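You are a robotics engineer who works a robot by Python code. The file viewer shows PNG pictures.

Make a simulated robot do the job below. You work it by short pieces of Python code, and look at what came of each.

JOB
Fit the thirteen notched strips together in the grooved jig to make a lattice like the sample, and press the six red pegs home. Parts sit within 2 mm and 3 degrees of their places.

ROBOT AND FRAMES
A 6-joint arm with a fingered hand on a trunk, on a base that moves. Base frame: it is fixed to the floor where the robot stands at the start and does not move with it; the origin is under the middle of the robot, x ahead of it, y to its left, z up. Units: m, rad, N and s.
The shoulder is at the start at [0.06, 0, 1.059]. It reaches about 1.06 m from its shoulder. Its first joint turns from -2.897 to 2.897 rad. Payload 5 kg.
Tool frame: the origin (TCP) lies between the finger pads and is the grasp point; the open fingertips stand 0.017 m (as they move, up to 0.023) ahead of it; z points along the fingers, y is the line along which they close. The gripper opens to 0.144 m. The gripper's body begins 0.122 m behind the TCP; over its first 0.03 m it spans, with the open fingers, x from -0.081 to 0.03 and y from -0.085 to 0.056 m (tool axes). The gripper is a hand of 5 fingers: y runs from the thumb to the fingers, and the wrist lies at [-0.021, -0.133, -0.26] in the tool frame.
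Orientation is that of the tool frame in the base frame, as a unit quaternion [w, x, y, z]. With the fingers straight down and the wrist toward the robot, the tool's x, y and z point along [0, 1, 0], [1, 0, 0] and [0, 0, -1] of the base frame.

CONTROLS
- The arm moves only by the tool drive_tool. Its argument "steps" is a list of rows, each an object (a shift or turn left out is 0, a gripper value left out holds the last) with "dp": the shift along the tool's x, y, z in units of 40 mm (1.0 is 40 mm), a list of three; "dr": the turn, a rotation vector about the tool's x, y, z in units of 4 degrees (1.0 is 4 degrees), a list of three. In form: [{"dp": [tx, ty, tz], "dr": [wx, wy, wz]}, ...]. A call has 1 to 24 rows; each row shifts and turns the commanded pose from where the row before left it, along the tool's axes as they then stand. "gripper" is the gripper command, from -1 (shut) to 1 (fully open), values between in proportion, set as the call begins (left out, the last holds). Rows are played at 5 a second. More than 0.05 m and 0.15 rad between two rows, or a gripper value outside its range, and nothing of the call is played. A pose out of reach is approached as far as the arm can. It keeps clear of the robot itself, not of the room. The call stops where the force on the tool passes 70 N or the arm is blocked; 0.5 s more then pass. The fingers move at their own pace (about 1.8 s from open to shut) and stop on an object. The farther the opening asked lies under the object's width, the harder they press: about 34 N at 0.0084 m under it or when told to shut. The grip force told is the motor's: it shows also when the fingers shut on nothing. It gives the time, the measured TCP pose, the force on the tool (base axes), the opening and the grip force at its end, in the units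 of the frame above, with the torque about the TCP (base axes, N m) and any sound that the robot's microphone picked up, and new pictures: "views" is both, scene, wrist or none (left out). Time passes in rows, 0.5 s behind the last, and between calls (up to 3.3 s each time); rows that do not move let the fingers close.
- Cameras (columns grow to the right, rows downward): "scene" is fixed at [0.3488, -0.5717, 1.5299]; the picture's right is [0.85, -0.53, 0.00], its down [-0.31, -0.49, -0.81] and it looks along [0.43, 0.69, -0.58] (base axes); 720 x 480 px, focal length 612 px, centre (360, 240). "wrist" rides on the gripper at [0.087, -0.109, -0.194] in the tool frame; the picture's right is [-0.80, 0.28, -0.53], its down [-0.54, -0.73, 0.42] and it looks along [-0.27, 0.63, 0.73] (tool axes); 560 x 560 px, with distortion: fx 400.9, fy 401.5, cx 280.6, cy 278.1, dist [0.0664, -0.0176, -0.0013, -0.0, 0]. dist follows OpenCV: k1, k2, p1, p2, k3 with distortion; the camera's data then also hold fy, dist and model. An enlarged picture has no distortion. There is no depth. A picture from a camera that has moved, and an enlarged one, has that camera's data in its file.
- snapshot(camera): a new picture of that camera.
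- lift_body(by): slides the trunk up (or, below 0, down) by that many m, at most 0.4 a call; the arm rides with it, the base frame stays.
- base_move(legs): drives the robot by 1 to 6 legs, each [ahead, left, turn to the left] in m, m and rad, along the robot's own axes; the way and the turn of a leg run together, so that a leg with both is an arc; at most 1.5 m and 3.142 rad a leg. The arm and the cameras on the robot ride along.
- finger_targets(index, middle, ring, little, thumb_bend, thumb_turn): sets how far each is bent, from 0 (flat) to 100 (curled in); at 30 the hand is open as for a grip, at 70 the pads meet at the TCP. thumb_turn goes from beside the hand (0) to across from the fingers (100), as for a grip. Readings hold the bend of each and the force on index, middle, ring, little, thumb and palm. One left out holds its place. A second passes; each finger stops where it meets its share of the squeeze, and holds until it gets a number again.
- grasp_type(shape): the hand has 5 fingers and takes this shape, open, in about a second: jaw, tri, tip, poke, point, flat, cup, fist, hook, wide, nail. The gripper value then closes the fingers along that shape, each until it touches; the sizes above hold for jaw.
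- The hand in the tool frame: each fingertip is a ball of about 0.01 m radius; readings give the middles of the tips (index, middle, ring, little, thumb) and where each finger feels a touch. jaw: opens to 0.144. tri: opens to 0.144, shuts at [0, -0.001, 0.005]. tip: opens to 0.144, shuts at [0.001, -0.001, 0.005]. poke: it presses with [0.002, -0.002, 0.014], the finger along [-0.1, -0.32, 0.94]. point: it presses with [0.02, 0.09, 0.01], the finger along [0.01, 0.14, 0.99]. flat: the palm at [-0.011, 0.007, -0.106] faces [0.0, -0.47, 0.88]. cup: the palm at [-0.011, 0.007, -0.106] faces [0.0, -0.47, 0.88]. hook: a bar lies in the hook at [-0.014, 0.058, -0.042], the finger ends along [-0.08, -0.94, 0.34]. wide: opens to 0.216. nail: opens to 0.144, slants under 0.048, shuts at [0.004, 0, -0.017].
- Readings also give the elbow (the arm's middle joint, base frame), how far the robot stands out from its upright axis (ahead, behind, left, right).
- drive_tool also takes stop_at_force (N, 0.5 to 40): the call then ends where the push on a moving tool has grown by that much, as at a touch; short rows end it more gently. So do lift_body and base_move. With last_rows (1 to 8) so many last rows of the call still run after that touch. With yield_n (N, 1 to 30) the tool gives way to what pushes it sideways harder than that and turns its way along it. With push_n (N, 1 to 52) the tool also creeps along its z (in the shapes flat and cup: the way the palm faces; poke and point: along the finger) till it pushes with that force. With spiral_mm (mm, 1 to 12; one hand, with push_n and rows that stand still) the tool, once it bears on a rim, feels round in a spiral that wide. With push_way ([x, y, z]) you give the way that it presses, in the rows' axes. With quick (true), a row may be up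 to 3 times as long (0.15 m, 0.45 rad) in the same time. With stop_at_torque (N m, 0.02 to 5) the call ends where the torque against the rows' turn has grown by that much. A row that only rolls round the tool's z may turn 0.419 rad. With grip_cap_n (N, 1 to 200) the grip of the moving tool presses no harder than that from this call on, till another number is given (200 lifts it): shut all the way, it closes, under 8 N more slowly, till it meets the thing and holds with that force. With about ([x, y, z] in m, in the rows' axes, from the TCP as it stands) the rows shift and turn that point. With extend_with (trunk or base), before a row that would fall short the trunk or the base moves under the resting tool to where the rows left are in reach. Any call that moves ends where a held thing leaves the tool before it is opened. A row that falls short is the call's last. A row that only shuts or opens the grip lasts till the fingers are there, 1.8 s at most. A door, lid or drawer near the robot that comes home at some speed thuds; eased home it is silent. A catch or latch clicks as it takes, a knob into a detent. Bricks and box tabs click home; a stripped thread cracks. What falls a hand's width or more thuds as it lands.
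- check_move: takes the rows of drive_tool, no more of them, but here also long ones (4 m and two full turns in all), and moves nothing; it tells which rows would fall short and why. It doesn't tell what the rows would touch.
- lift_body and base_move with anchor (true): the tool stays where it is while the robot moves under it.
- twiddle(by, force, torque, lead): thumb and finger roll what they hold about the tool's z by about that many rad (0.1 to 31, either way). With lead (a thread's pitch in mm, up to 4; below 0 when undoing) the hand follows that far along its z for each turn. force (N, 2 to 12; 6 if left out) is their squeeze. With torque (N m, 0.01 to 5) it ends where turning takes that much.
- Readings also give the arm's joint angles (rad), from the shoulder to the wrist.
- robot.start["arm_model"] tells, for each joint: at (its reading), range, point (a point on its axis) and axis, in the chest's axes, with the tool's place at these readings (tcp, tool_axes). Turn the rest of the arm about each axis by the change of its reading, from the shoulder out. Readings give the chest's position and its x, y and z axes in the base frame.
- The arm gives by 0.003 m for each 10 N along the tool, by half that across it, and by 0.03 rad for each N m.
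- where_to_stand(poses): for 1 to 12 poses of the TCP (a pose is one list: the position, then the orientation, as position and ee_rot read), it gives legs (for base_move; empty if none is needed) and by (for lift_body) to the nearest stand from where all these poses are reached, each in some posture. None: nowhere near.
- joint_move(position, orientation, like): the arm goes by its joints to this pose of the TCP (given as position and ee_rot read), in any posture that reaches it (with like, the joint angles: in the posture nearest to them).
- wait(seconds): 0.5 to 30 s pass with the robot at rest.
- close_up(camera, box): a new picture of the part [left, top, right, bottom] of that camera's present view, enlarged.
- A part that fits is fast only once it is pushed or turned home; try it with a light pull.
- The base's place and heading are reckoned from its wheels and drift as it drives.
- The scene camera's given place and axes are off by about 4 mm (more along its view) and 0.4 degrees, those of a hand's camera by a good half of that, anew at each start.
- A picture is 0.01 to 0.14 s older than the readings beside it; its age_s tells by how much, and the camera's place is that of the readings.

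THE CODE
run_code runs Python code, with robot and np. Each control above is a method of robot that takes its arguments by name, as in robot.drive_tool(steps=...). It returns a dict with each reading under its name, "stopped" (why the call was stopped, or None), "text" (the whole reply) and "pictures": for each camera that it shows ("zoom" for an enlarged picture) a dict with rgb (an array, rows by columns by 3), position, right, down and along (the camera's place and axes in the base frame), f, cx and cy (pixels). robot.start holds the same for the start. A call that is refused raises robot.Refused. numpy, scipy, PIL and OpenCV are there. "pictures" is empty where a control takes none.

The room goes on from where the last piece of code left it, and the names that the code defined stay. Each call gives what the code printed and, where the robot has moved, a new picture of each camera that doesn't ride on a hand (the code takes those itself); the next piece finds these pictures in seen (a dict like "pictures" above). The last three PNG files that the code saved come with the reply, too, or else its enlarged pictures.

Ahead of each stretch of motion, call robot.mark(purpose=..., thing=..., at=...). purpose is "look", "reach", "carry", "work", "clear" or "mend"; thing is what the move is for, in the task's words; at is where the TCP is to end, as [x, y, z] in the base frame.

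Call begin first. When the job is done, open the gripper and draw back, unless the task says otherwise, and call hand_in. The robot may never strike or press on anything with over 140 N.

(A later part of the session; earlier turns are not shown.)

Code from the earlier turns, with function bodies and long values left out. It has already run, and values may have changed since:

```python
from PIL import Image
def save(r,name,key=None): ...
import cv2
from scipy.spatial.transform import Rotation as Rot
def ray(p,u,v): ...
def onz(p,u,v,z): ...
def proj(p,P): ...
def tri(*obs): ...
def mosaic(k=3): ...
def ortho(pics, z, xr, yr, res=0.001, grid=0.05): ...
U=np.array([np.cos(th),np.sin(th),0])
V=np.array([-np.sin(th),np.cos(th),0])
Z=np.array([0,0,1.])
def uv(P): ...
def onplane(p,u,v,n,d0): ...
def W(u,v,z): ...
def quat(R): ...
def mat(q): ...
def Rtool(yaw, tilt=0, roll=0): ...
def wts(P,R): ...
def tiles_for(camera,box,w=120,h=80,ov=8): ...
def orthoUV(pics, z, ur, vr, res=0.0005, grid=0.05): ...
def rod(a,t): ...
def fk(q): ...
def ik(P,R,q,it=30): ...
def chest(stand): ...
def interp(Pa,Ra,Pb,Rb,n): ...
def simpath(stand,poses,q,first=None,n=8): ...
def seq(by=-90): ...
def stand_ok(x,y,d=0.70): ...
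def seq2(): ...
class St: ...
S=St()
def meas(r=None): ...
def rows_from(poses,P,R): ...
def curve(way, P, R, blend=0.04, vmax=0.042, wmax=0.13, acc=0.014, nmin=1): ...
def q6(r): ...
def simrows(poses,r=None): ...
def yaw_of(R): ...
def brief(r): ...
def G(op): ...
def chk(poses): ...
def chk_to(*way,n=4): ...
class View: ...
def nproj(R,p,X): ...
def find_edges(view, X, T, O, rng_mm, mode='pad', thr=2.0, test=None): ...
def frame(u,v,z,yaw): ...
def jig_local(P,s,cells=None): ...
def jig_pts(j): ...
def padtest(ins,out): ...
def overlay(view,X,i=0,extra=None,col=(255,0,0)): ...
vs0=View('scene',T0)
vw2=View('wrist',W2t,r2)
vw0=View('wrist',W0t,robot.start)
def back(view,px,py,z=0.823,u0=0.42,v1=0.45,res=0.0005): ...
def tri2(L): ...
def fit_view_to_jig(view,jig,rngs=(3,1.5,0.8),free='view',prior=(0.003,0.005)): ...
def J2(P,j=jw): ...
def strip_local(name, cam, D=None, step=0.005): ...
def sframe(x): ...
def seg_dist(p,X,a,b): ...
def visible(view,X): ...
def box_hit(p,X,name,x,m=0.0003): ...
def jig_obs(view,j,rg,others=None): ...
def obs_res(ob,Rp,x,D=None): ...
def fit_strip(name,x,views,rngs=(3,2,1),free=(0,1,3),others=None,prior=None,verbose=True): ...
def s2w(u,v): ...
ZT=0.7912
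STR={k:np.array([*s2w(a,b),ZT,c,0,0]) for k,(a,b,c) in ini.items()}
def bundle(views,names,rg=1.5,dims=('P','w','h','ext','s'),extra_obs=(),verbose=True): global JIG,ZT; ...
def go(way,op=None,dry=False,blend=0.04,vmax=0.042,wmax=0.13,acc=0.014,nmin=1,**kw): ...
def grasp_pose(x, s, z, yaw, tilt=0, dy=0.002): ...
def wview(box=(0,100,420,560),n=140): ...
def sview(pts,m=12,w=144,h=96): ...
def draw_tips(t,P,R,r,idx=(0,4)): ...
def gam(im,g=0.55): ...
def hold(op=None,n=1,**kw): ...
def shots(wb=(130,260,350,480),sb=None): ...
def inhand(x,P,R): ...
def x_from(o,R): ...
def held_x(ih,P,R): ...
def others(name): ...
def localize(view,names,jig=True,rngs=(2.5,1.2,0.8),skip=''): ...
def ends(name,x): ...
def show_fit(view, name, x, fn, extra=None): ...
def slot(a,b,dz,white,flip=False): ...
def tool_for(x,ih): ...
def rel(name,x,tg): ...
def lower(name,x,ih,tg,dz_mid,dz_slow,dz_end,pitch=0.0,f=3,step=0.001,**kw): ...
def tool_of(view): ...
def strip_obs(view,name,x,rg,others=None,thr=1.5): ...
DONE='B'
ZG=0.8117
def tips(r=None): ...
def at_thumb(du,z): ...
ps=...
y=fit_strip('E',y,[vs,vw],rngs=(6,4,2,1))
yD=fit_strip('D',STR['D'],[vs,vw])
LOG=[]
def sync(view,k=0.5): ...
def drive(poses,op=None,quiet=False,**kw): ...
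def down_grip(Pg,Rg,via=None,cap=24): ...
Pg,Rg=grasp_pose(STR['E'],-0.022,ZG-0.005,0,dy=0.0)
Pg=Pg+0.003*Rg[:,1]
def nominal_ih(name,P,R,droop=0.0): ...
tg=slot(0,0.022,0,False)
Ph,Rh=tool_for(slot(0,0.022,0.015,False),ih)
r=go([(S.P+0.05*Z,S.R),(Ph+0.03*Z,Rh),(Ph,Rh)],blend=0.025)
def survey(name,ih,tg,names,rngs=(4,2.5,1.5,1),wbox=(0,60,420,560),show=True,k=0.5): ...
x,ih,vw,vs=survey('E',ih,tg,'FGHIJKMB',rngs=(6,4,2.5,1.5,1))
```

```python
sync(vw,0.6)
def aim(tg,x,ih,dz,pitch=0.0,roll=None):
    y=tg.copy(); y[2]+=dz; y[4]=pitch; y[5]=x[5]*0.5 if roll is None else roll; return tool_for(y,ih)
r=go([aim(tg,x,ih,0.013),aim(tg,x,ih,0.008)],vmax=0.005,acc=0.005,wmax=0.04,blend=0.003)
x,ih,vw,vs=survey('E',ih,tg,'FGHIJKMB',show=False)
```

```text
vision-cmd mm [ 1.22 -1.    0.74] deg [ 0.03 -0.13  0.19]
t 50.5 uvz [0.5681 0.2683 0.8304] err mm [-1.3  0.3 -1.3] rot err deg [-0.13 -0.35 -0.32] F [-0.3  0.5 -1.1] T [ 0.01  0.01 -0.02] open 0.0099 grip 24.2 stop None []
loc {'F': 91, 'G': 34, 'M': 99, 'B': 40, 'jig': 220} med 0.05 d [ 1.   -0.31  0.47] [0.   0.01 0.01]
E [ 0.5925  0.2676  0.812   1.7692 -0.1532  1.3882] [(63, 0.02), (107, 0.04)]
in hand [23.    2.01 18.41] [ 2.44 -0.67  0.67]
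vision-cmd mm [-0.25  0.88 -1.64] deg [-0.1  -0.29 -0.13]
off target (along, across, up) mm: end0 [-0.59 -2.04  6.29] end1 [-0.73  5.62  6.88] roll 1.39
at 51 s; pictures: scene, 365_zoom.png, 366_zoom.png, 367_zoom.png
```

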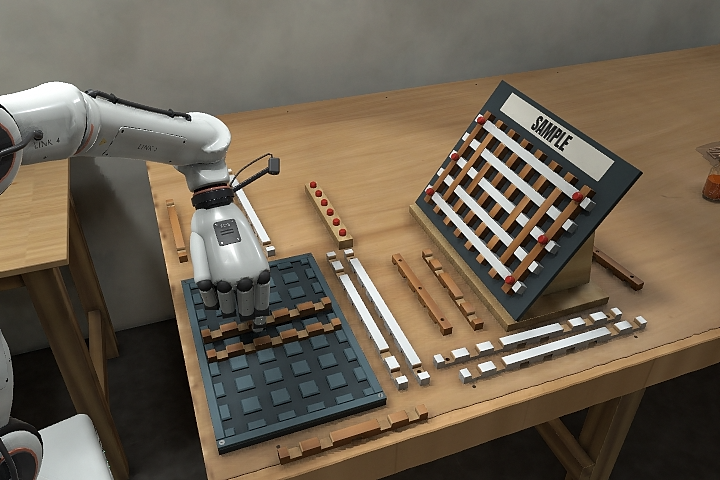

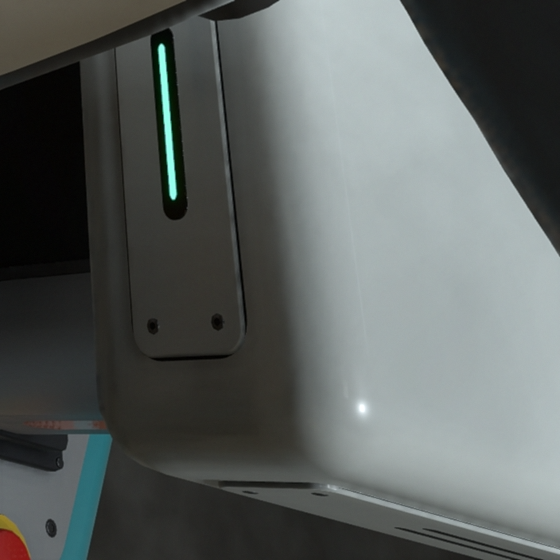

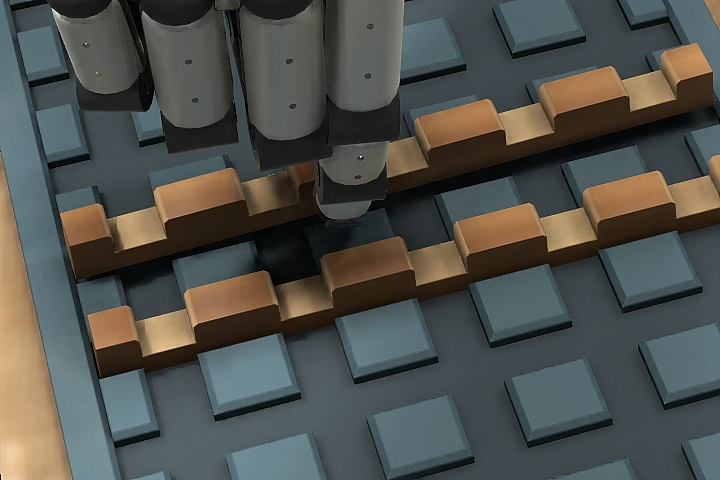

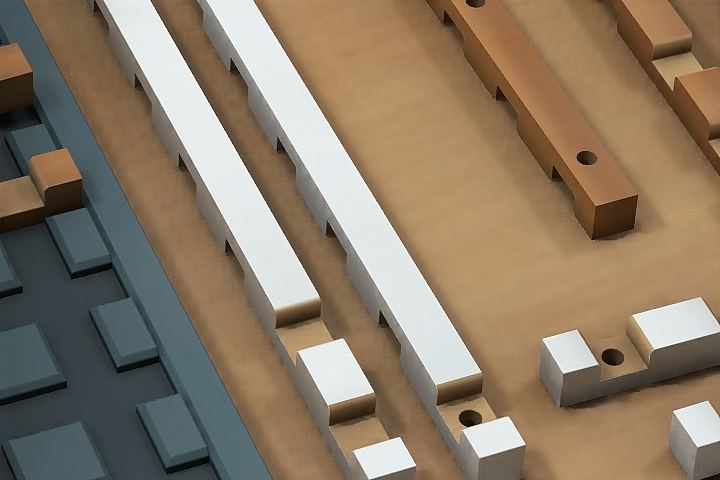

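```python
print(S.r['fingertips'][0],S.r['fingertips'][4],S.r['touch'])
r=robot.wait(seconds=1.0); S.r=r; brief(r); print(r['fingertips'][0],r['fingertips'][4],r['touch'])
x,ih,vw,vs=survey('E',ih,tg,'FGHIJKMB',k=0)
```

```text
[0.0001, 0.0161, 0.0065] [0.0005, -0.0144, 0.0037] [[0.0011, 0.0099, 0.0062], None, None, None, [0.0014, -0.0059, 0.004]]
t 51.5 uvz [0.5682 0.2684 0.8306] err mm [-1.  -0.  -0.2] rot err deg [-0.07 -0.21 -0.25] F [-0.3  0.4 -0.5] T [ 0.    0.   -0.03] open 0.0102 grip 23.9 stop None []
[0.0059, 0.0163, 0.0057] [0.0005, -0.0144, 0.0037] [[0.0038, 0.0103, 0.0061], None, None, None, [0.002, -0.0061, 0.0034]]
loc {'F': 91, 'G': 34, 'M': 99, 'B': 39, 'jig': 216} med 0.05 d [ 0.92 -0.31  0.55] [ 0.01 -0.01  0.01]
E [ 0.5933  0.2677  0.8109  3.7994 -1.0373  1.8563] [(63, 0.03), (39, 0.41)]
in hand [23.68  2.04 19.76] [ 2.87  0.18 -1.33]
vision-cmd mm [-0.01  0.56 -0.59] deg [ 0.01 -0.17 -0.06]
off target (along, across, up) mm: end0 [ 0.45 -5.76  3.5 ] end1 [-0.12  9.57  7.48] roll 1.86
at 52 s; pictures: scene, a.png, b.png
```

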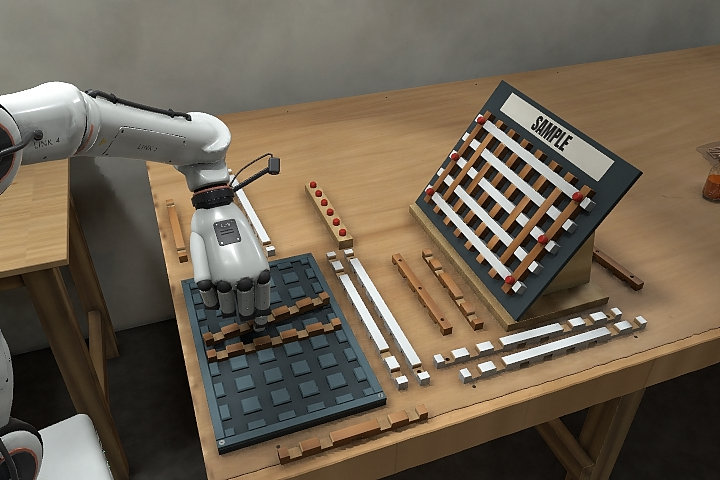

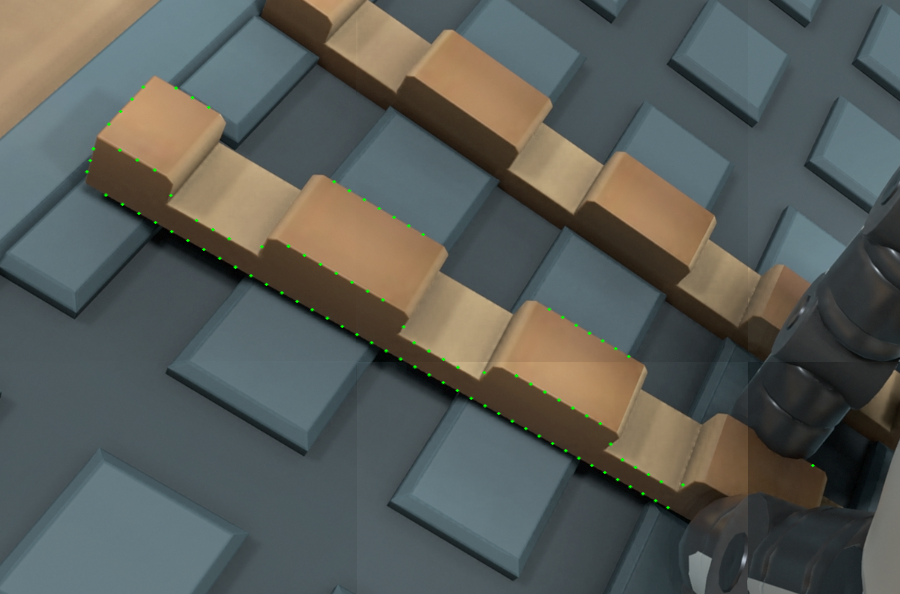

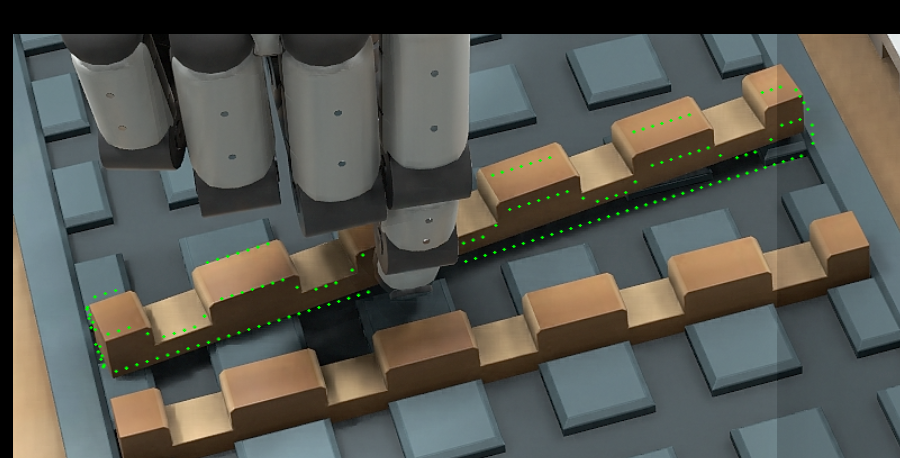

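```python
r=hold(None,n=4,grip_cap_n=15); print(r['fingertips'][0],r['fingertips'][4],r['touch'])
def fit_multi(name,x0,views,oth,yaws=(0,-2,2,-4,4,-6,6)):
    best=None
    for dy in yaws:
        P,R=meas(); o,Rs=sframe(x0); Rz=Rot.from_euler('z',dy,degrees=True).as_matrix(); x=x_from(P+Rz@(o-P),Rz@Rs)
        x=fit_strip(name,x,views,rngs=(4,2.5,1.5,1),free=range(6),prior=[.003,.003,.003,3,3,3],others=oth,verbose=False)
        e=np.concatenate([obs_res(strip_obs(v,name,x,1,oth),v.pose(),x) for v in views]); sc=(np.abs(e)<0.00015).sum()
        if best is None or sc>best[0]: best=(sc,x,len(e))
    print('best',best[0],'of',best[2],best[1]); return best[1]
vw=wview((0,60,420,560)); vw.held=('E',x); localize(vw,'FGHIJKMB'); vs=sview(ends('E',x))
x=fit_multi('E',held_x(ih,*tool_of(vw)),[vw,vs],{'B':STR['B']}); rel('E',x,tg); ih=inhand(x,*tool_of(vw))
show_fit(vw,'E',x,'a.png');show_fit(vs,'E',x,'b.png')
```

```text
t 52.7 uvz [0.5695 0.2673 0.8302] err mm [ 0.2 -1.2 -0.6] rot err deg [-0.07 -0.21 -0.25] F [ 0.3  0.6 -0.2] T [ 0.02  0.04 -0.02] open 0.0106 grip 15.3 stop None []
[0.0014, 0.0157, 0.005] [0.0042, -0.0132, 0.004] [[0.0021, 0.0114, 0.0057], None, None, None, [0.0022, -0.0047, 0.0043]]
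loc {'F': 90, 'G': 33, 'M': 99, 'B': 40, 'jig': 213} med 0.06 d [ 0.72  1.04 -0.8 ] [ 0.03 -0.08  0.01]
best 25 of 57 [ 0.5911  0.269   0.8102  1.316  -2.4159  8.9612]
off target (along, across, up) mm: end0 [-1.93  0.97  0.2 ] end1 [-2.17  5.46  9.37] roll 8.96
at 53 s; pictures: scene, a.png, b.png
```

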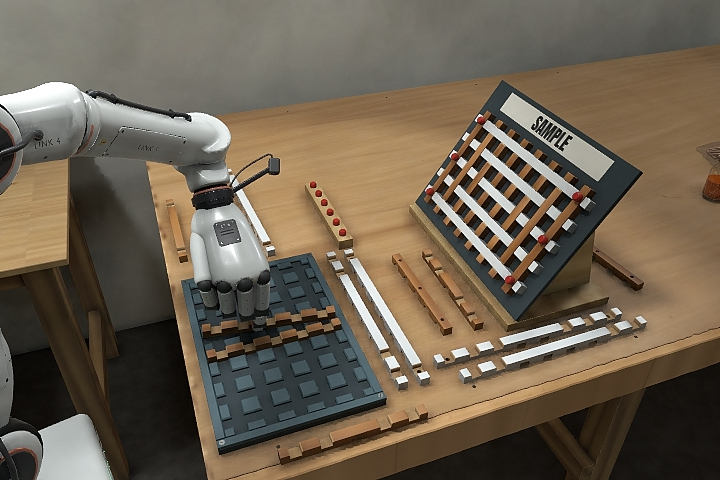

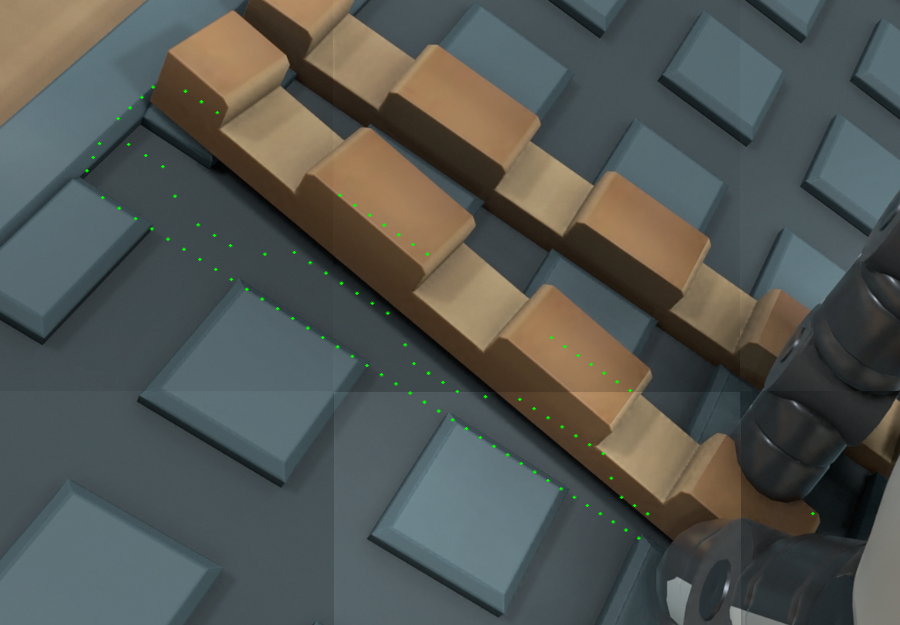

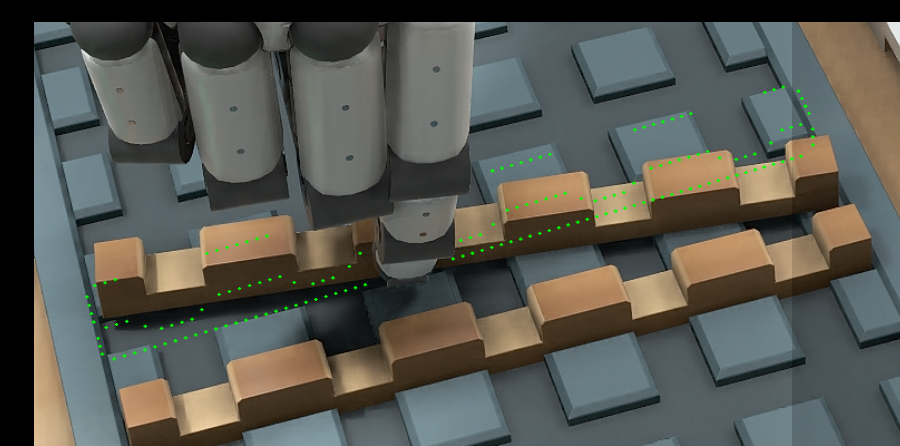

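```python
for i in range(5):
    r=robot.wait(seconds=0.5); S.r=r; ft=r['fingertips']
    print(r['clock'],ft[0],ft[4],'line deg %.1f'%np.degrees(np.arctan2(ft[0][0]-ft[4][0],ft[0][1]-ft[4][1])),r['touch'][0],r['touch'][4],r['finger forces'][0],r['finger forces'][4],r['bend'],r['opening'])
shots()
```

```text
53.2 [0.0014, 0.0157, 0.005] [0.002, -0.0143, 0.0039] line deg -1.1 [0.002, 0.0108, 0.0054] [0.0022, -0.0053, 0.004] 13.0 13.0 [67.0, 100.0, 100.0, 100.0, 68.0, 100.0] 0.0106
53.7 [0.0014, 0.0157, 0.005] [0.0019, -0.0143, 0.0029] line deg -1.0 [0.0018, 0.0108, 0.005] [0.0011, -0.0051, 0.0038] 12.7 12.6 [67.0, 100.0, 100.0, 100.0, 68.0, 100.0] 0.0108
54.2 [0.0014, 0.0157, 0.005] [0.0019, -0.0143, 0.0029] line deg -1.0 [0.0015, 0.0108, 0.0051] [0.0011, -0.0051, 0.0043] 12.7 12.6 [67.0, 100.0, 100.0, 100.0, 68.0, 100.0] 0.0108
54.8 [0.0014, 0.0142, 0.0051] [0.0009, -0.0134, 0.0036] line deg 1.0 [0.0023, 0.0114, 0.0054] [0.0002, -0.0048, 0.0036] 12.2 12.2 [67.0, 100.0, 100.0, 100.0, 68.0, 100.0] 0.0105
55.3 [0.0014, 0.0142, 0.0051] [0.0009, -0.0134, 0.0036] line deg 1.0 [0.0023, 0.0108, 0.0053] [-0.0001, -0.0051, 0.0034] 12.3 12.2 [67.0, 100.0, 100.0, 100.0, 68.0, 100.0] 0.0104
at 55 s; pictures: scene, a.png, b.png
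```

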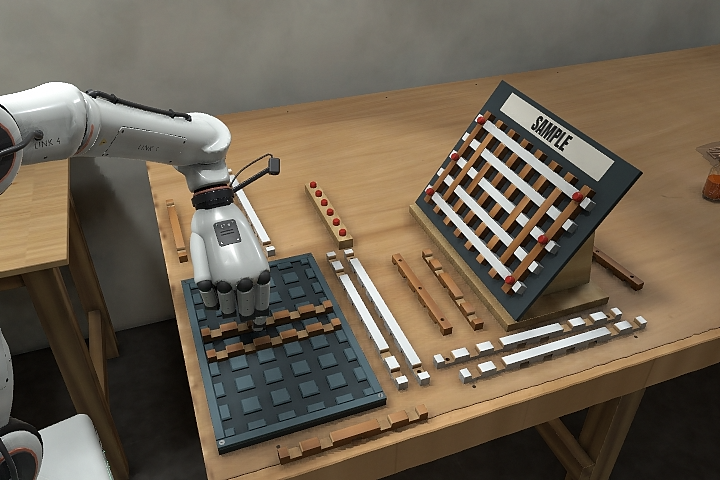

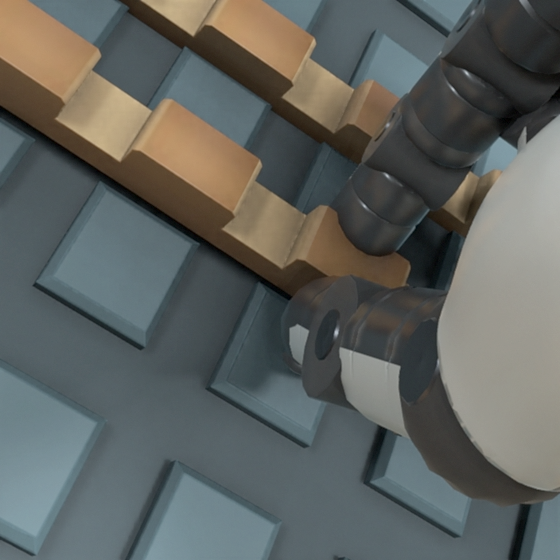

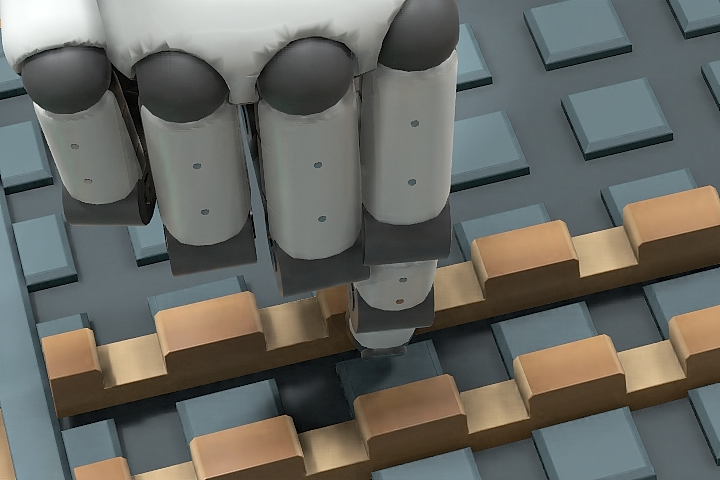

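```python
ih0=(np.array([0.023,0.002,0.019]),np.diag([1.,-1,-1]))
def quick_fit(name,ih,names,yaws=(0,-2,2,-4,4,-6,6),wbox=(0,60,420,560)):
    x=held_x(ih,*meas()); vw=wview(wbox); vw.held=(name,x); localize(vw,names,skip=name); vs=sview(ends(name,x),m=16)
    x=fit_multi(name,held_x(ih,*tool_of(vw)),[vw,vs],{k:STR[k] for k in DONE},yaws); return x,inhand(x,*tool_of(vw)),vw,vs
x,ih,vw,vs=quick_fit('E',ih0,'FGHIJKMB'); rel('E',x,tg)
r=robot.wait(seconds=0.5); S.r=r
x,ih,vw,vs=quick_fit('E',ih,'FGHIJKMB',yaws=(0,-2,2)); rel('E',x,tg); print(r['finger forces'],ih)
show_fit(vw,'E',x,'a.png');show_fit(vs,'E',x,'b.png')
```

```text
loc {'F': 90, 'G': 33, 'M': 99, 'B': 40, 'jig': 222} med 0.06 d [ 0.76  1.   -0.81] [ 0.03 -0.08  0.01]
best 103 of 122 [ 0.5924  0.2661  0.8107 -1.101   0.184   3.3517]
off target (along, across, up) mm: end0 [-0.71  1.99  5.68] end1 [-0.74 -1.31  4.97] roll 3.35
loc {'F': 90, 'G': 33, 'M': 99, 'B': 40, 'jig': 224} med 0.06 d [ 0.76  1.   -0.83] [ 0.02 -0.08  0.01]
best 107 of 123 [ 0.5924  0.2661  0.8107 -1.1009  0.1897  3.3496]
off target (along, across, up) mm: end0 [-0.71  1.99  5.67] end1 [-0.74 -1.31  4.95] roll 3.35
[12.2, 0.0, 0.0, 0.1, 12.2, 0.0] (array([0.0227, 0.0037, 0.0191]), array([[ 0.9979,  0.0626,  0.0143],
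       [ 0.0613, -0.9952,  0.0761],
       [ 0.019 , -0.075 , -0.997 ]]))
at 56 s; pictures: scene, a.png, b.png
```

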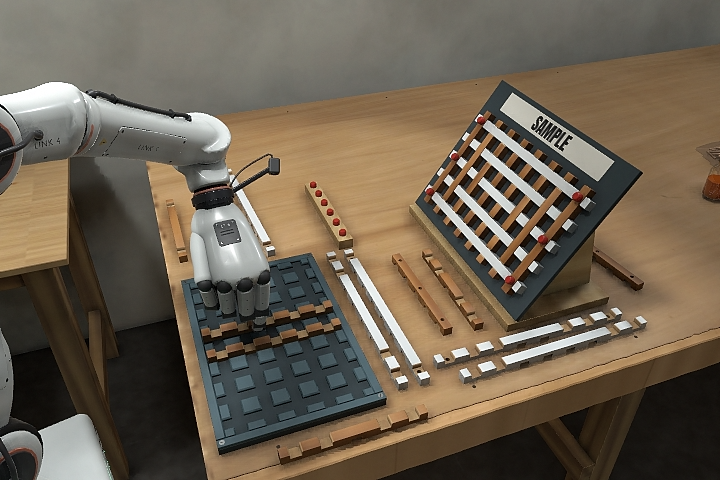

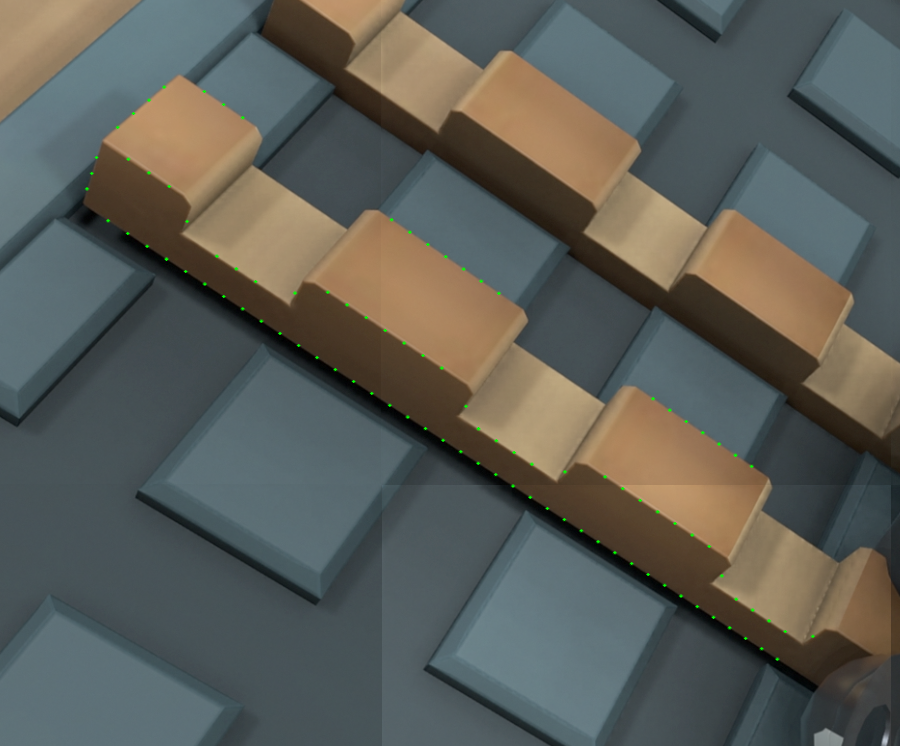

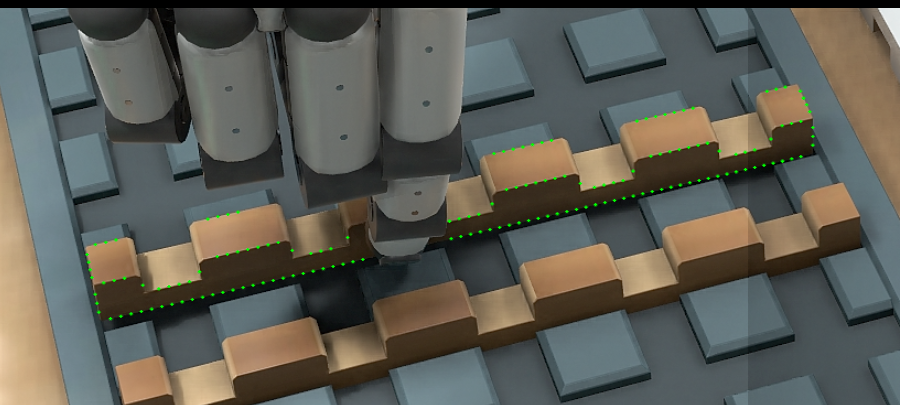

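```python
sync(vw,1.0)
ps=[aim(tg,x,ih,d,roll=x[5]) for d in (0.0055,0.0048,0.004,0.003,0.002)]
r=drive(ps,stop_at_force=2.5)
x,ih,vw,vs=quick_fit('E',ih,'FGHIJKMB',yaws=(0,)); a,b=rel('E',x,tg)
def seated(name,tg,names,show=True):
    vw=wview((0,60,420,560)); STR[name]=tg.copy(); localize(vw,names); vs=sview(ends(name,tg))
    oth={k:STR[k] for k in DONE}
    y=fit_strip(name,tg,[vw,vs],free=range(6),rngs=(4,2.5,1.5,1),prior=[.003,.003,.003,3,3,3],others=None); a,b=rel(name,y,tg)
    if show: show_fit(vw,name,y,'a.png');show_fit(vs,name,y,'b.png')
    return y,vw,vs
if max(abs(a[:2]).max(),abs(b[:2]).max())<0.0017:
    robot.mark(purpose='clear',thing='second brown strip',at=[float(c) for c in S.P])
    r=hold(0.024)
    y,vw,vs=seated('E',tg,'FGHIJKMB')
```

```text
vision-cmd mm [ 0.04  0.65 -1.43] deg [-0.   -0.16 -0.06]
t 57.3 uvz [0.5683 0.2673 0.8298] err mm [-1.4 -1.3  0.3] rot err deg [-0.22  0.36 -0.03] F [-0.  -1.  -0.2] T [-0.01 -0.02  0.  ] open 0.0104 grip 15.1 stop stopped in row 5: the force on the tool changed by as much as was asked; the commanded pose now lies on the row's line, as far along as the tool got []
loc {'F': 91, 'G': 34, 'M': 100, 'B': 40, 'jig': 219} med 0.06 d [0.49 0.55 0.36] [ 0.05 -0.   -0.05]
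best 79 of 101 [ 0.5923  0.2656  0.81   -0.1231  0.2785  3.3793]
off target (along, across, up) mm: end0 [-0.88 -0.43  5.14] end1 [-0.88  0.04  4.08] roll 3.38
t 58.8 uvz [0.5674 0.2668 0.8303] err mm [-2.3 -1.8  0.8] rot err deg [-0.22  0.36 -0.03] F [-0.2 -0.7  0.9] T [0.02 0.04 0.03] open 0.0262 grip 0.1 stop None []
loc {'F': 91, 'G': 33, 'M': 100, 'B': 40, 'jig': 219} med 0.06 d [ 1.03  0.51 -0.08] [-0.04 -0.03 -0.03]
E [ 0.5931  0.2659  0.8054 -0.2343  0.0108  0.3295] [(44, 0.02), (61, 0.06)]
off target (along, across, up) mm: end0 [-0.02  0.13  0.03] end1 [-0.02  0.12 -0.01] roll 0.33
at 59 s; pictures: scene, a.png, b.png
```

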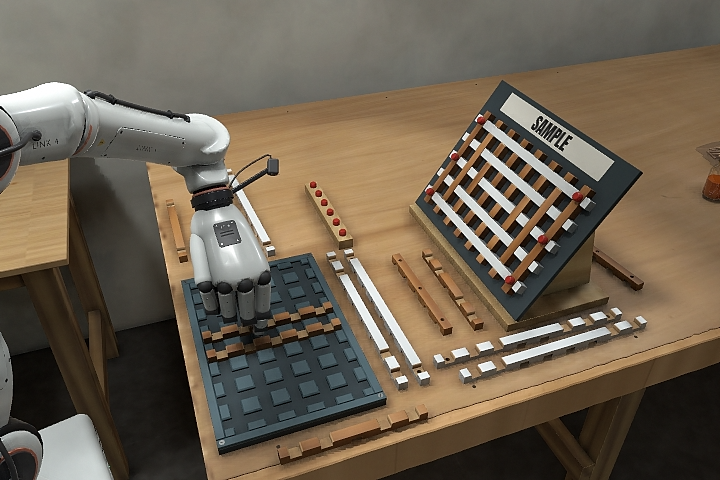

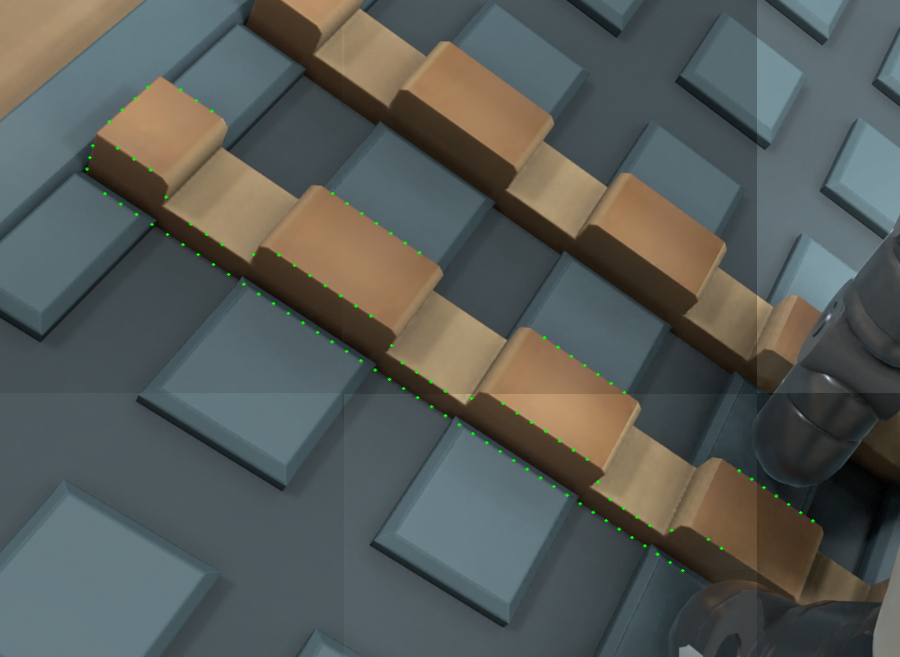

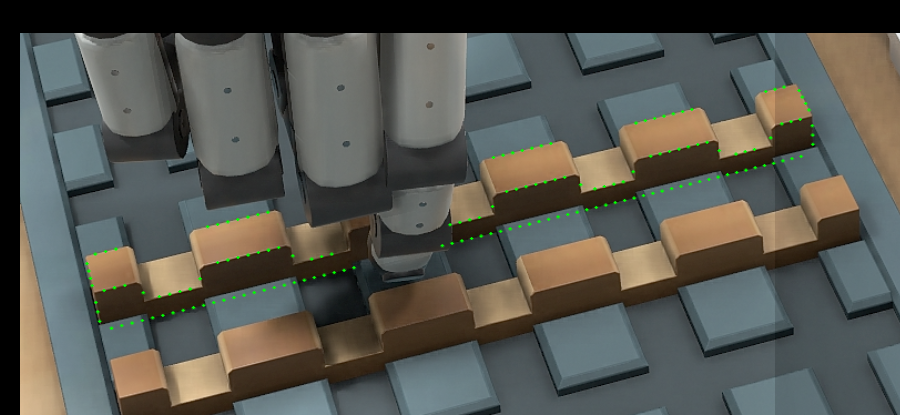

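```python
STR['E']=y.copy(); DONE='BE'; vwE=vw
def planeview(pics,org,e1,e2,r1,r2,res=0.0005,grid=0.02):
    xs=np.arange(r1[0],r1[1],res); ys=np.arange(r2[1],r2[0],-res); X,Y=np.meshgrid(xs,ys); P=org+X.reshape(-1,1)*e1+Y.reshape(-1,1)*e2
    out=np.zeros(X.shape+(3,),np.uint8)
    for p in pics:
        q=proj(p,P).reshape(X.shape+(2,)).astype(np.float32)-0.5; h,w=p['rgb'].shape[:2]
        m=(q[...,0]>=0)&(q[...,0]<=w-1)&(q[...,1]>=0)&(q[...,1]<=h-1)&(((P-p['position'])@p['along']).reshape(X.shape)>0)
        if m.any(): out[m]=cv2.remap(p['rgb'],q[...,0],q[...,1],cv2.INTER_LINEAR)[m]
    out=gam(out,0.7); ov=out.copy()
    for gx in np.arange(np.ceil(r1[0]/grid-1e-9)*grid,r1[1],grid):
        c=int(round((gx-r1[0])/res)); cv2.line(ov,(c,0),(c,out.shape[0]),(0,255,0),1)
        for I in (out,ov): cv2.putText(I,'%.2f'%gx,(c+2,12),0,0.35,(255,255,0),1)
    for gy in np.arange(np.ceil(r2[0]/grid-1e-9)*grid,r2[1],grid):
        c=int(round((r2[1]-gy)/res)); cv2.line(ov,(0,c),(out.shape[1],c),(0,255,0),1)
        for I in (out,ov): cv2.putText(I,'%.2f'%gy,(2,c-2),0,0.35,(255,255,0),1)
    return cv2.addWeighted(out,0.75,ov,0.25,0)
Image.fromarray(planeview(vs0.pics(),ZT*Z,U,V,(0.9,1.32),(-0.04,0.3))).save('a.png')
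Image.fromarray(planeview(vs0.pics(),0.1215*V,U,Z,(0.9,1.32),(0.76,1.12))).save('b.png')
Image.fromarray(planeview(vw2.pics()+vw0.pics(),0.1215*V,U,Z,(0.9,1.32),(0.76,1.12))).save('c.png')
```

```text
at 59 s; pictures: a.png, b.png, c.png
```

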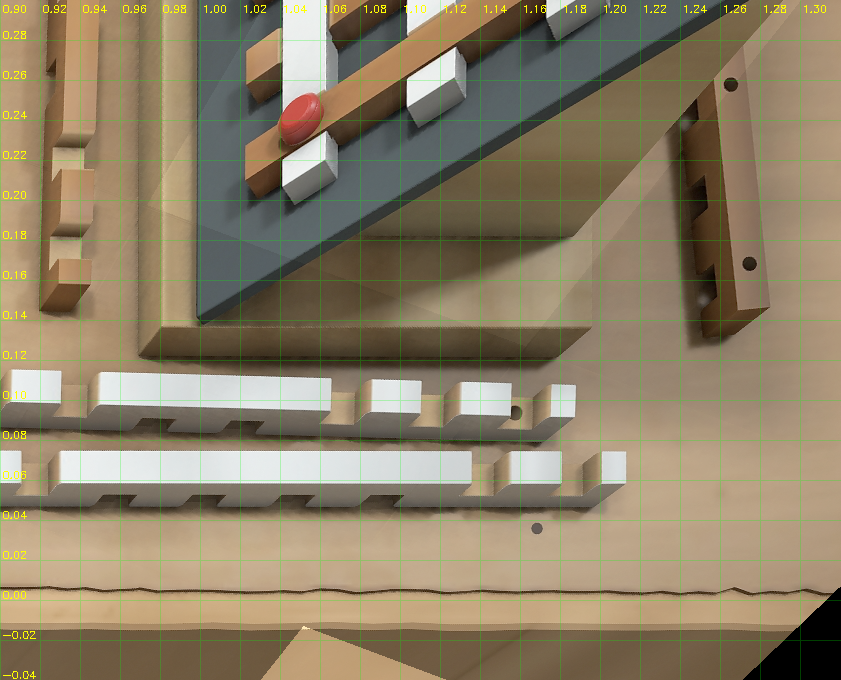

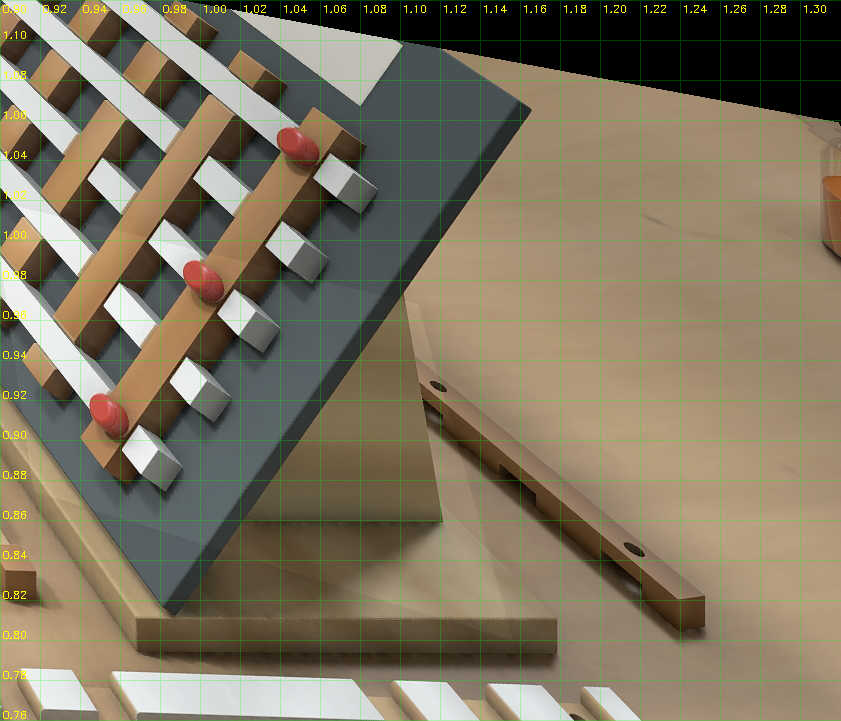

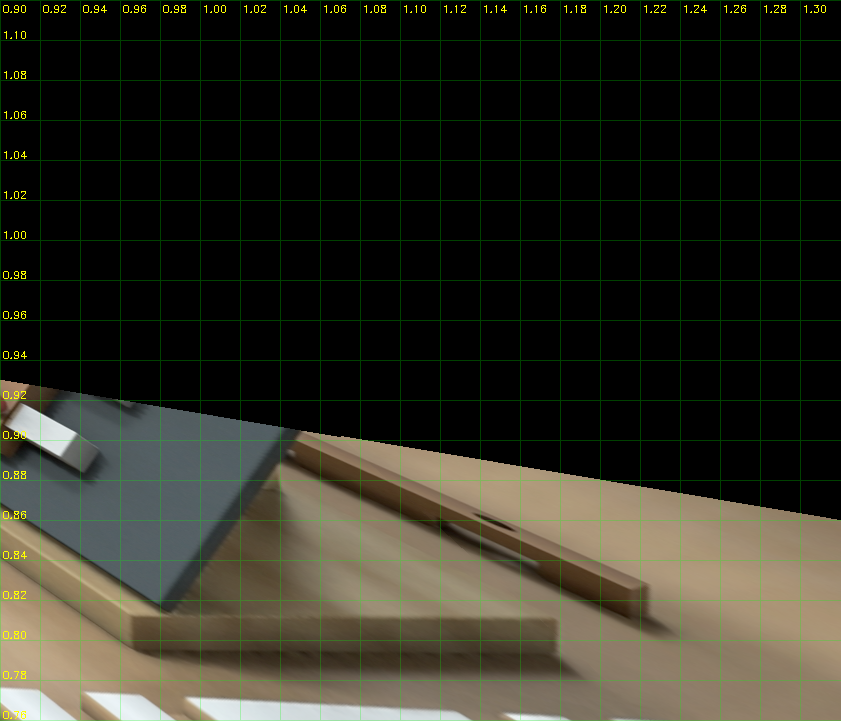

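```python
sync(vwE,0.7)
CM=np.array([0.0005,-0.001,0.0047])
def mid_pose(u,v,z,yaw,tilt=0):
    R=Rtool(yaw,tilt); return W(u,v,z)-R@CM,R
TOP=ZT+0.0157
print(S.r['fingertips'])
way=[(S.P+0.05*Z,S.R),(W(0.74,0.17,0.88),Rtool(0)),mid_pose(0.86,0.10,0.87,65,-8),mid_pose(0.935,0.0975,0.86,90,-32),mid_pose(0.951,0.0975,TOP+0.022,90,-32)]
ps=go(way,dry=True,blend=0.04)
print(chk_to(*way,mid_pose(0.996,0.075,0.806,94,-32),n=3))
```

```text
vision-cmd mm [-0.97 -1.3  -0.45] deg [-0.11  0.24 -0.03]
[[0.0002, 0.0221, 0.0059], [-0.0129, -0.0062, -0.071], [-0.0355, -0.0105, -0.0825], [-0.0523, -0.0105, -0.0906], [0.0001, -0.0227, 0.0043]]
30 {'q': array([ 0.33,  0.62,  1.36,  0.63,  1.11, -2.67]), 'err': np.float64(0.0), 'q5': np.float64(0.53), 'lim': np.float64(0.33), 'step': np.float64(0.34)} every row is in reach
('every row is in reach', {'q': array([ 0.36,  0.83,  1.07,  0.55,  1.26, -2.72]), 'err': np.float64(0.0), 'q5': np.float64(0.57), 'lim': np.float64(0.28), 'step': np.float64(0.99)})
at 59 s; pictures: scene
```

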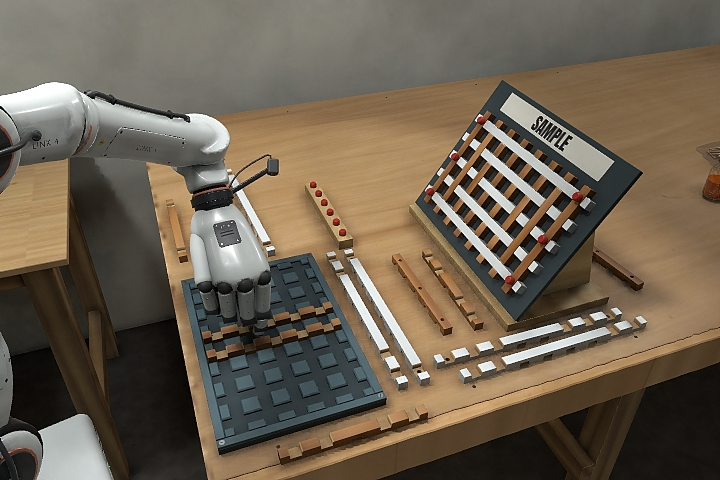

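```python
def hand_spheres(ft=None):
    ft=np.array(ft if ft is not None else S.r['fingertips']); A=np.array; L=[]
    def chain(pts,r):
        for a,b in zip(pts[:-1],pts[1:]):
            for s in np.linspace(0,1,5): L.append(np.r_[A(a)+(A(b)-A(a))*s,r])
    chain([ft[0],ft[0]+A([0.003,0.010,-0.024]),[0.010,max(0.044,ft[0][1]+0.02),-0.055],[0.018,0.045,-0.11]],0.0115)
    chain([ft[4],ft[4]+A([0,-0.013,-0.022]),[0,min(-0.055,ft[4][1]),-0.06],[0,-0.06,-0.11]],0.013)
    for x,z,k in ((-0.016,-0.052,1),(-0.044,-0.065,2),(-0.07,-0.085,3)):
        chain([ft[k],[x,0.015,z],[x,0.046,z],[x,0.045,-0.115]],0.012)
    for x in (-0.055,-0.025,0.005): chain([[x,0.03,-0.125],[x*0.6-0.008,-0.06,-0.175]],0.03)
    chain([[-0.021,-0.07,-0.18],[-0.021,-0.133,-0.26]],0.05); L.append([-0.021,-0.133,-0.26,0.065]); L.append([0.087,-0.109,-0.194,0.025])
    return np.array(L)
def boxd(X,lo,hi): return np.linalg.norm(np.maximum(0,np.maximum(np.array(lo)-X,X-np.array(hi))),axis=1)
def sample_dist(Xw):
    X=uv(Xw); e=np.array([0.574,0.819]); n=np.array([-0.819,0.574]); q=X[:,[0,2]]-[0.981,0.817]; B=np.stack([q@e,X[:,1],q@n],1)
    post=boxd(X,[1.0,0.165,0.81],[1.168,0.49,1.05]); post=np.maximum(post,B[:,2])
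    return np.min([boxd(B,[0,0.1215,-0.009],[0.311,0.535,0]),boxd(B,[0.02,0.15,0],[0.25,0.505,0.028]),boxd(X,[0.968,0.1215,0.79],[1.178,0.535,0.811]),post],0)
def clearance(poses,ft=None,H=None):
    H=hand_spheres(ft) if H is None else H; best=(9,)
    for k,(P,R) in enumerate(poses):
        d=sample_dist(P+H[:,:3]@R.T)-H[:,3]; i=d.argmin()
        if d[i]<best[0]: best=(round(d[i],4),k,H[i].round(3))
    return best
print(clearance(ps))
for p in [mid_pose(0.951,0.0975,TOP+0.0055,90,-32),mid_pose(0.951,0.0735,TOP+0.0055,90,-32),mid_pose(0.996,0.073,TOP+0.0055,94,-32),mid_pose(0.996,0.073,TOP-0.003,94,-32),mid_pose(0.9304,0.2324,TOP-0.003,-1.8,0)]: print(clearance([p]))
robot.mark(purpose='reach',thing='middle white strip (two notches below)',at=[float(c) for c in W(0.996,0.075,0.81)])
r=go(way[:2],blend=0.04)
r=go(way[2:],blend=0.04)
vw=wview((0,0,420,560)); localize(vw,'FGHIJK',jig=False); sync(vw,0.8); print(tips())
save(robot.snapshot(camera='wrist'),'c.png'); shots()
```

```text
(np.float64(0.0136), 29, array([0.   , 0.022, 0.006, 0.012]))
(np.float64(0.0049), 0, array([0.   , 0.022, 0.006, 0.012]))
(np.float64(0.0183), 0, array([0.   , 0.022, 0.006, 0.012]))
(np.float64(0.0077), 0, array([ 0.002,  0.03 , -0.012,  0.012]))
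(np.float64(0.0058), 0, array([ 0.003,  0.032, -0.018,  0.012]))
(np.float64(-0.0103), 0, array([-0.016,  0.046, -0.052,  0.012]))
t 63.2 uvz [0.7385 0.1688 0.8792] err mm [-1.5 -1.2 -0.8] rot err deg [ 0.25 -0.06 -0.15] F [-0.5 -0.1 -0.1] T [ 0.01  0.   -0.01] open 0.0263 grip 0.0 stop None []
t 67.0 uvz [0.9477 0.0979 0.8341] err mm [-1.2 -0.6 -1.2] rot err deg [-0.08  0.4   0.19] F [ 0.6 -0.7  0.1] T [-0.01  0.01 -0.03] open 0.0263 grip 0.1 stop None []
loc {'G': 55, 'H': 137, 'I': 127, 'J': 121, 'K': 186} med 0.03 d [-0.14 -1.44 -0.34] [-0.01 -0.06  0.01]
vision-cmd mm [-0.7  -0.96 -2.03] deg [-0.02  0.36  0.19]
(array([0.9512, 0.1198, 0.8286]), array([0.9506, 0.075 , 0.83  ]))
at 67 s; pictures: scene, c.png, a.png, b.png
```

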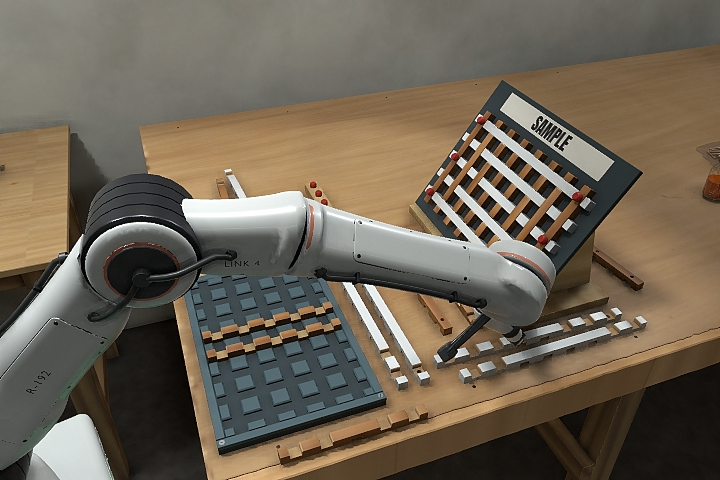

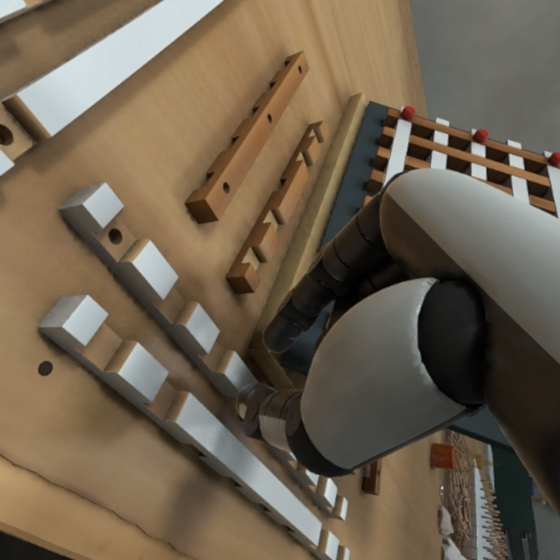

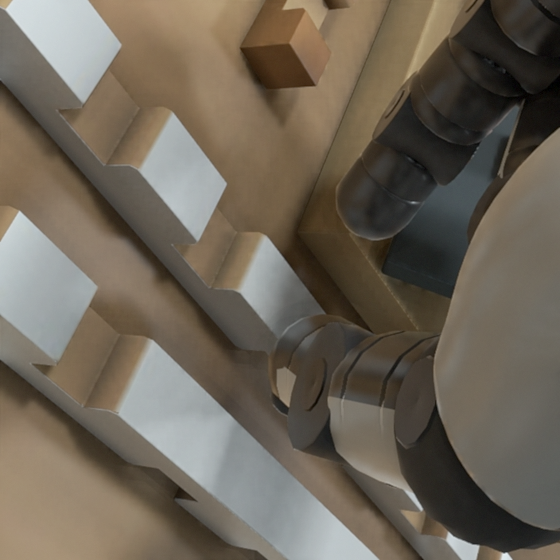

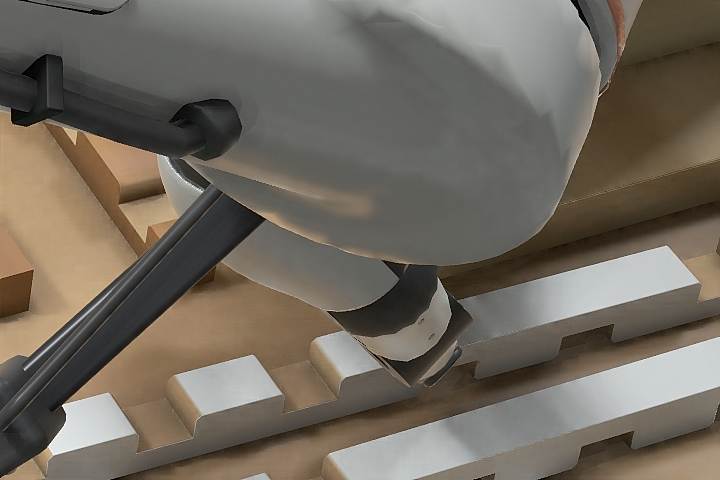

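```python
z1=TOP+0.0052
ps=curve([mid_pose(0.951,0.0975,z1,90,-32)],S.P,S.R,vmax=0.006,acc=0.005)
ps+=[mid_pose(0.951,0.0975-d,z1,90,-32) for d in (0.002,0.006,0.011,0.016,0.021,0.026,0.0295,0.031)]
print(chk(ps),clearance(ps))
r=drive(ps,stop_at_force=6); print(r.get('touch'))
vw=wview((0,0,420,560)); localize(vw,'FGHI',jig=False); sync(vw,0.5); print(tips())
vs=sview(ends('J',STR['J'])+ends('K',STR['K']+[0,-0.03,0,0,0,0]))
Image.fromarray(planeview(vs.pics(),TOP*Z,U,V,(0.8,1.22),(-0.04,0.16))).save('a.png')
Image.fromarray(planeview(vw.pics(),TOP*Z,U,V,(0.8,1.22),(-0.04,0.16))).save('b.png')
```

```text
every row is in reach (np.float64(0.0048), 3, array([0.   , 0.022, 0.006, 0.012]))
t 69.7 uvz [0.9499 0.0661 0.8182] err mm [ 0.9 -1.4 -0.3] rot err deg [ 0.35 -0.28  0.17] F [-0.4 -0.3 -0.5] T [0.01 0.01 0.03] open 0.0263 grip 0.0 stop None []
None
loc {'G': 47, 'H': 137, 'I': 127} med 0.05 d [ 0.73 -1.24 -0.75] [ 0.04 -0.02 -0.03]
vision-cmd mm [ 0.38 -0.18 -1.23] deg [ 0.31 -0.32  0.08]
(array([0.9521, 0.0895, 0.8128]), array([0.9513, 0.0447, 0.8141]))
at 70 s; pictures: scene, a.png, b.png
```

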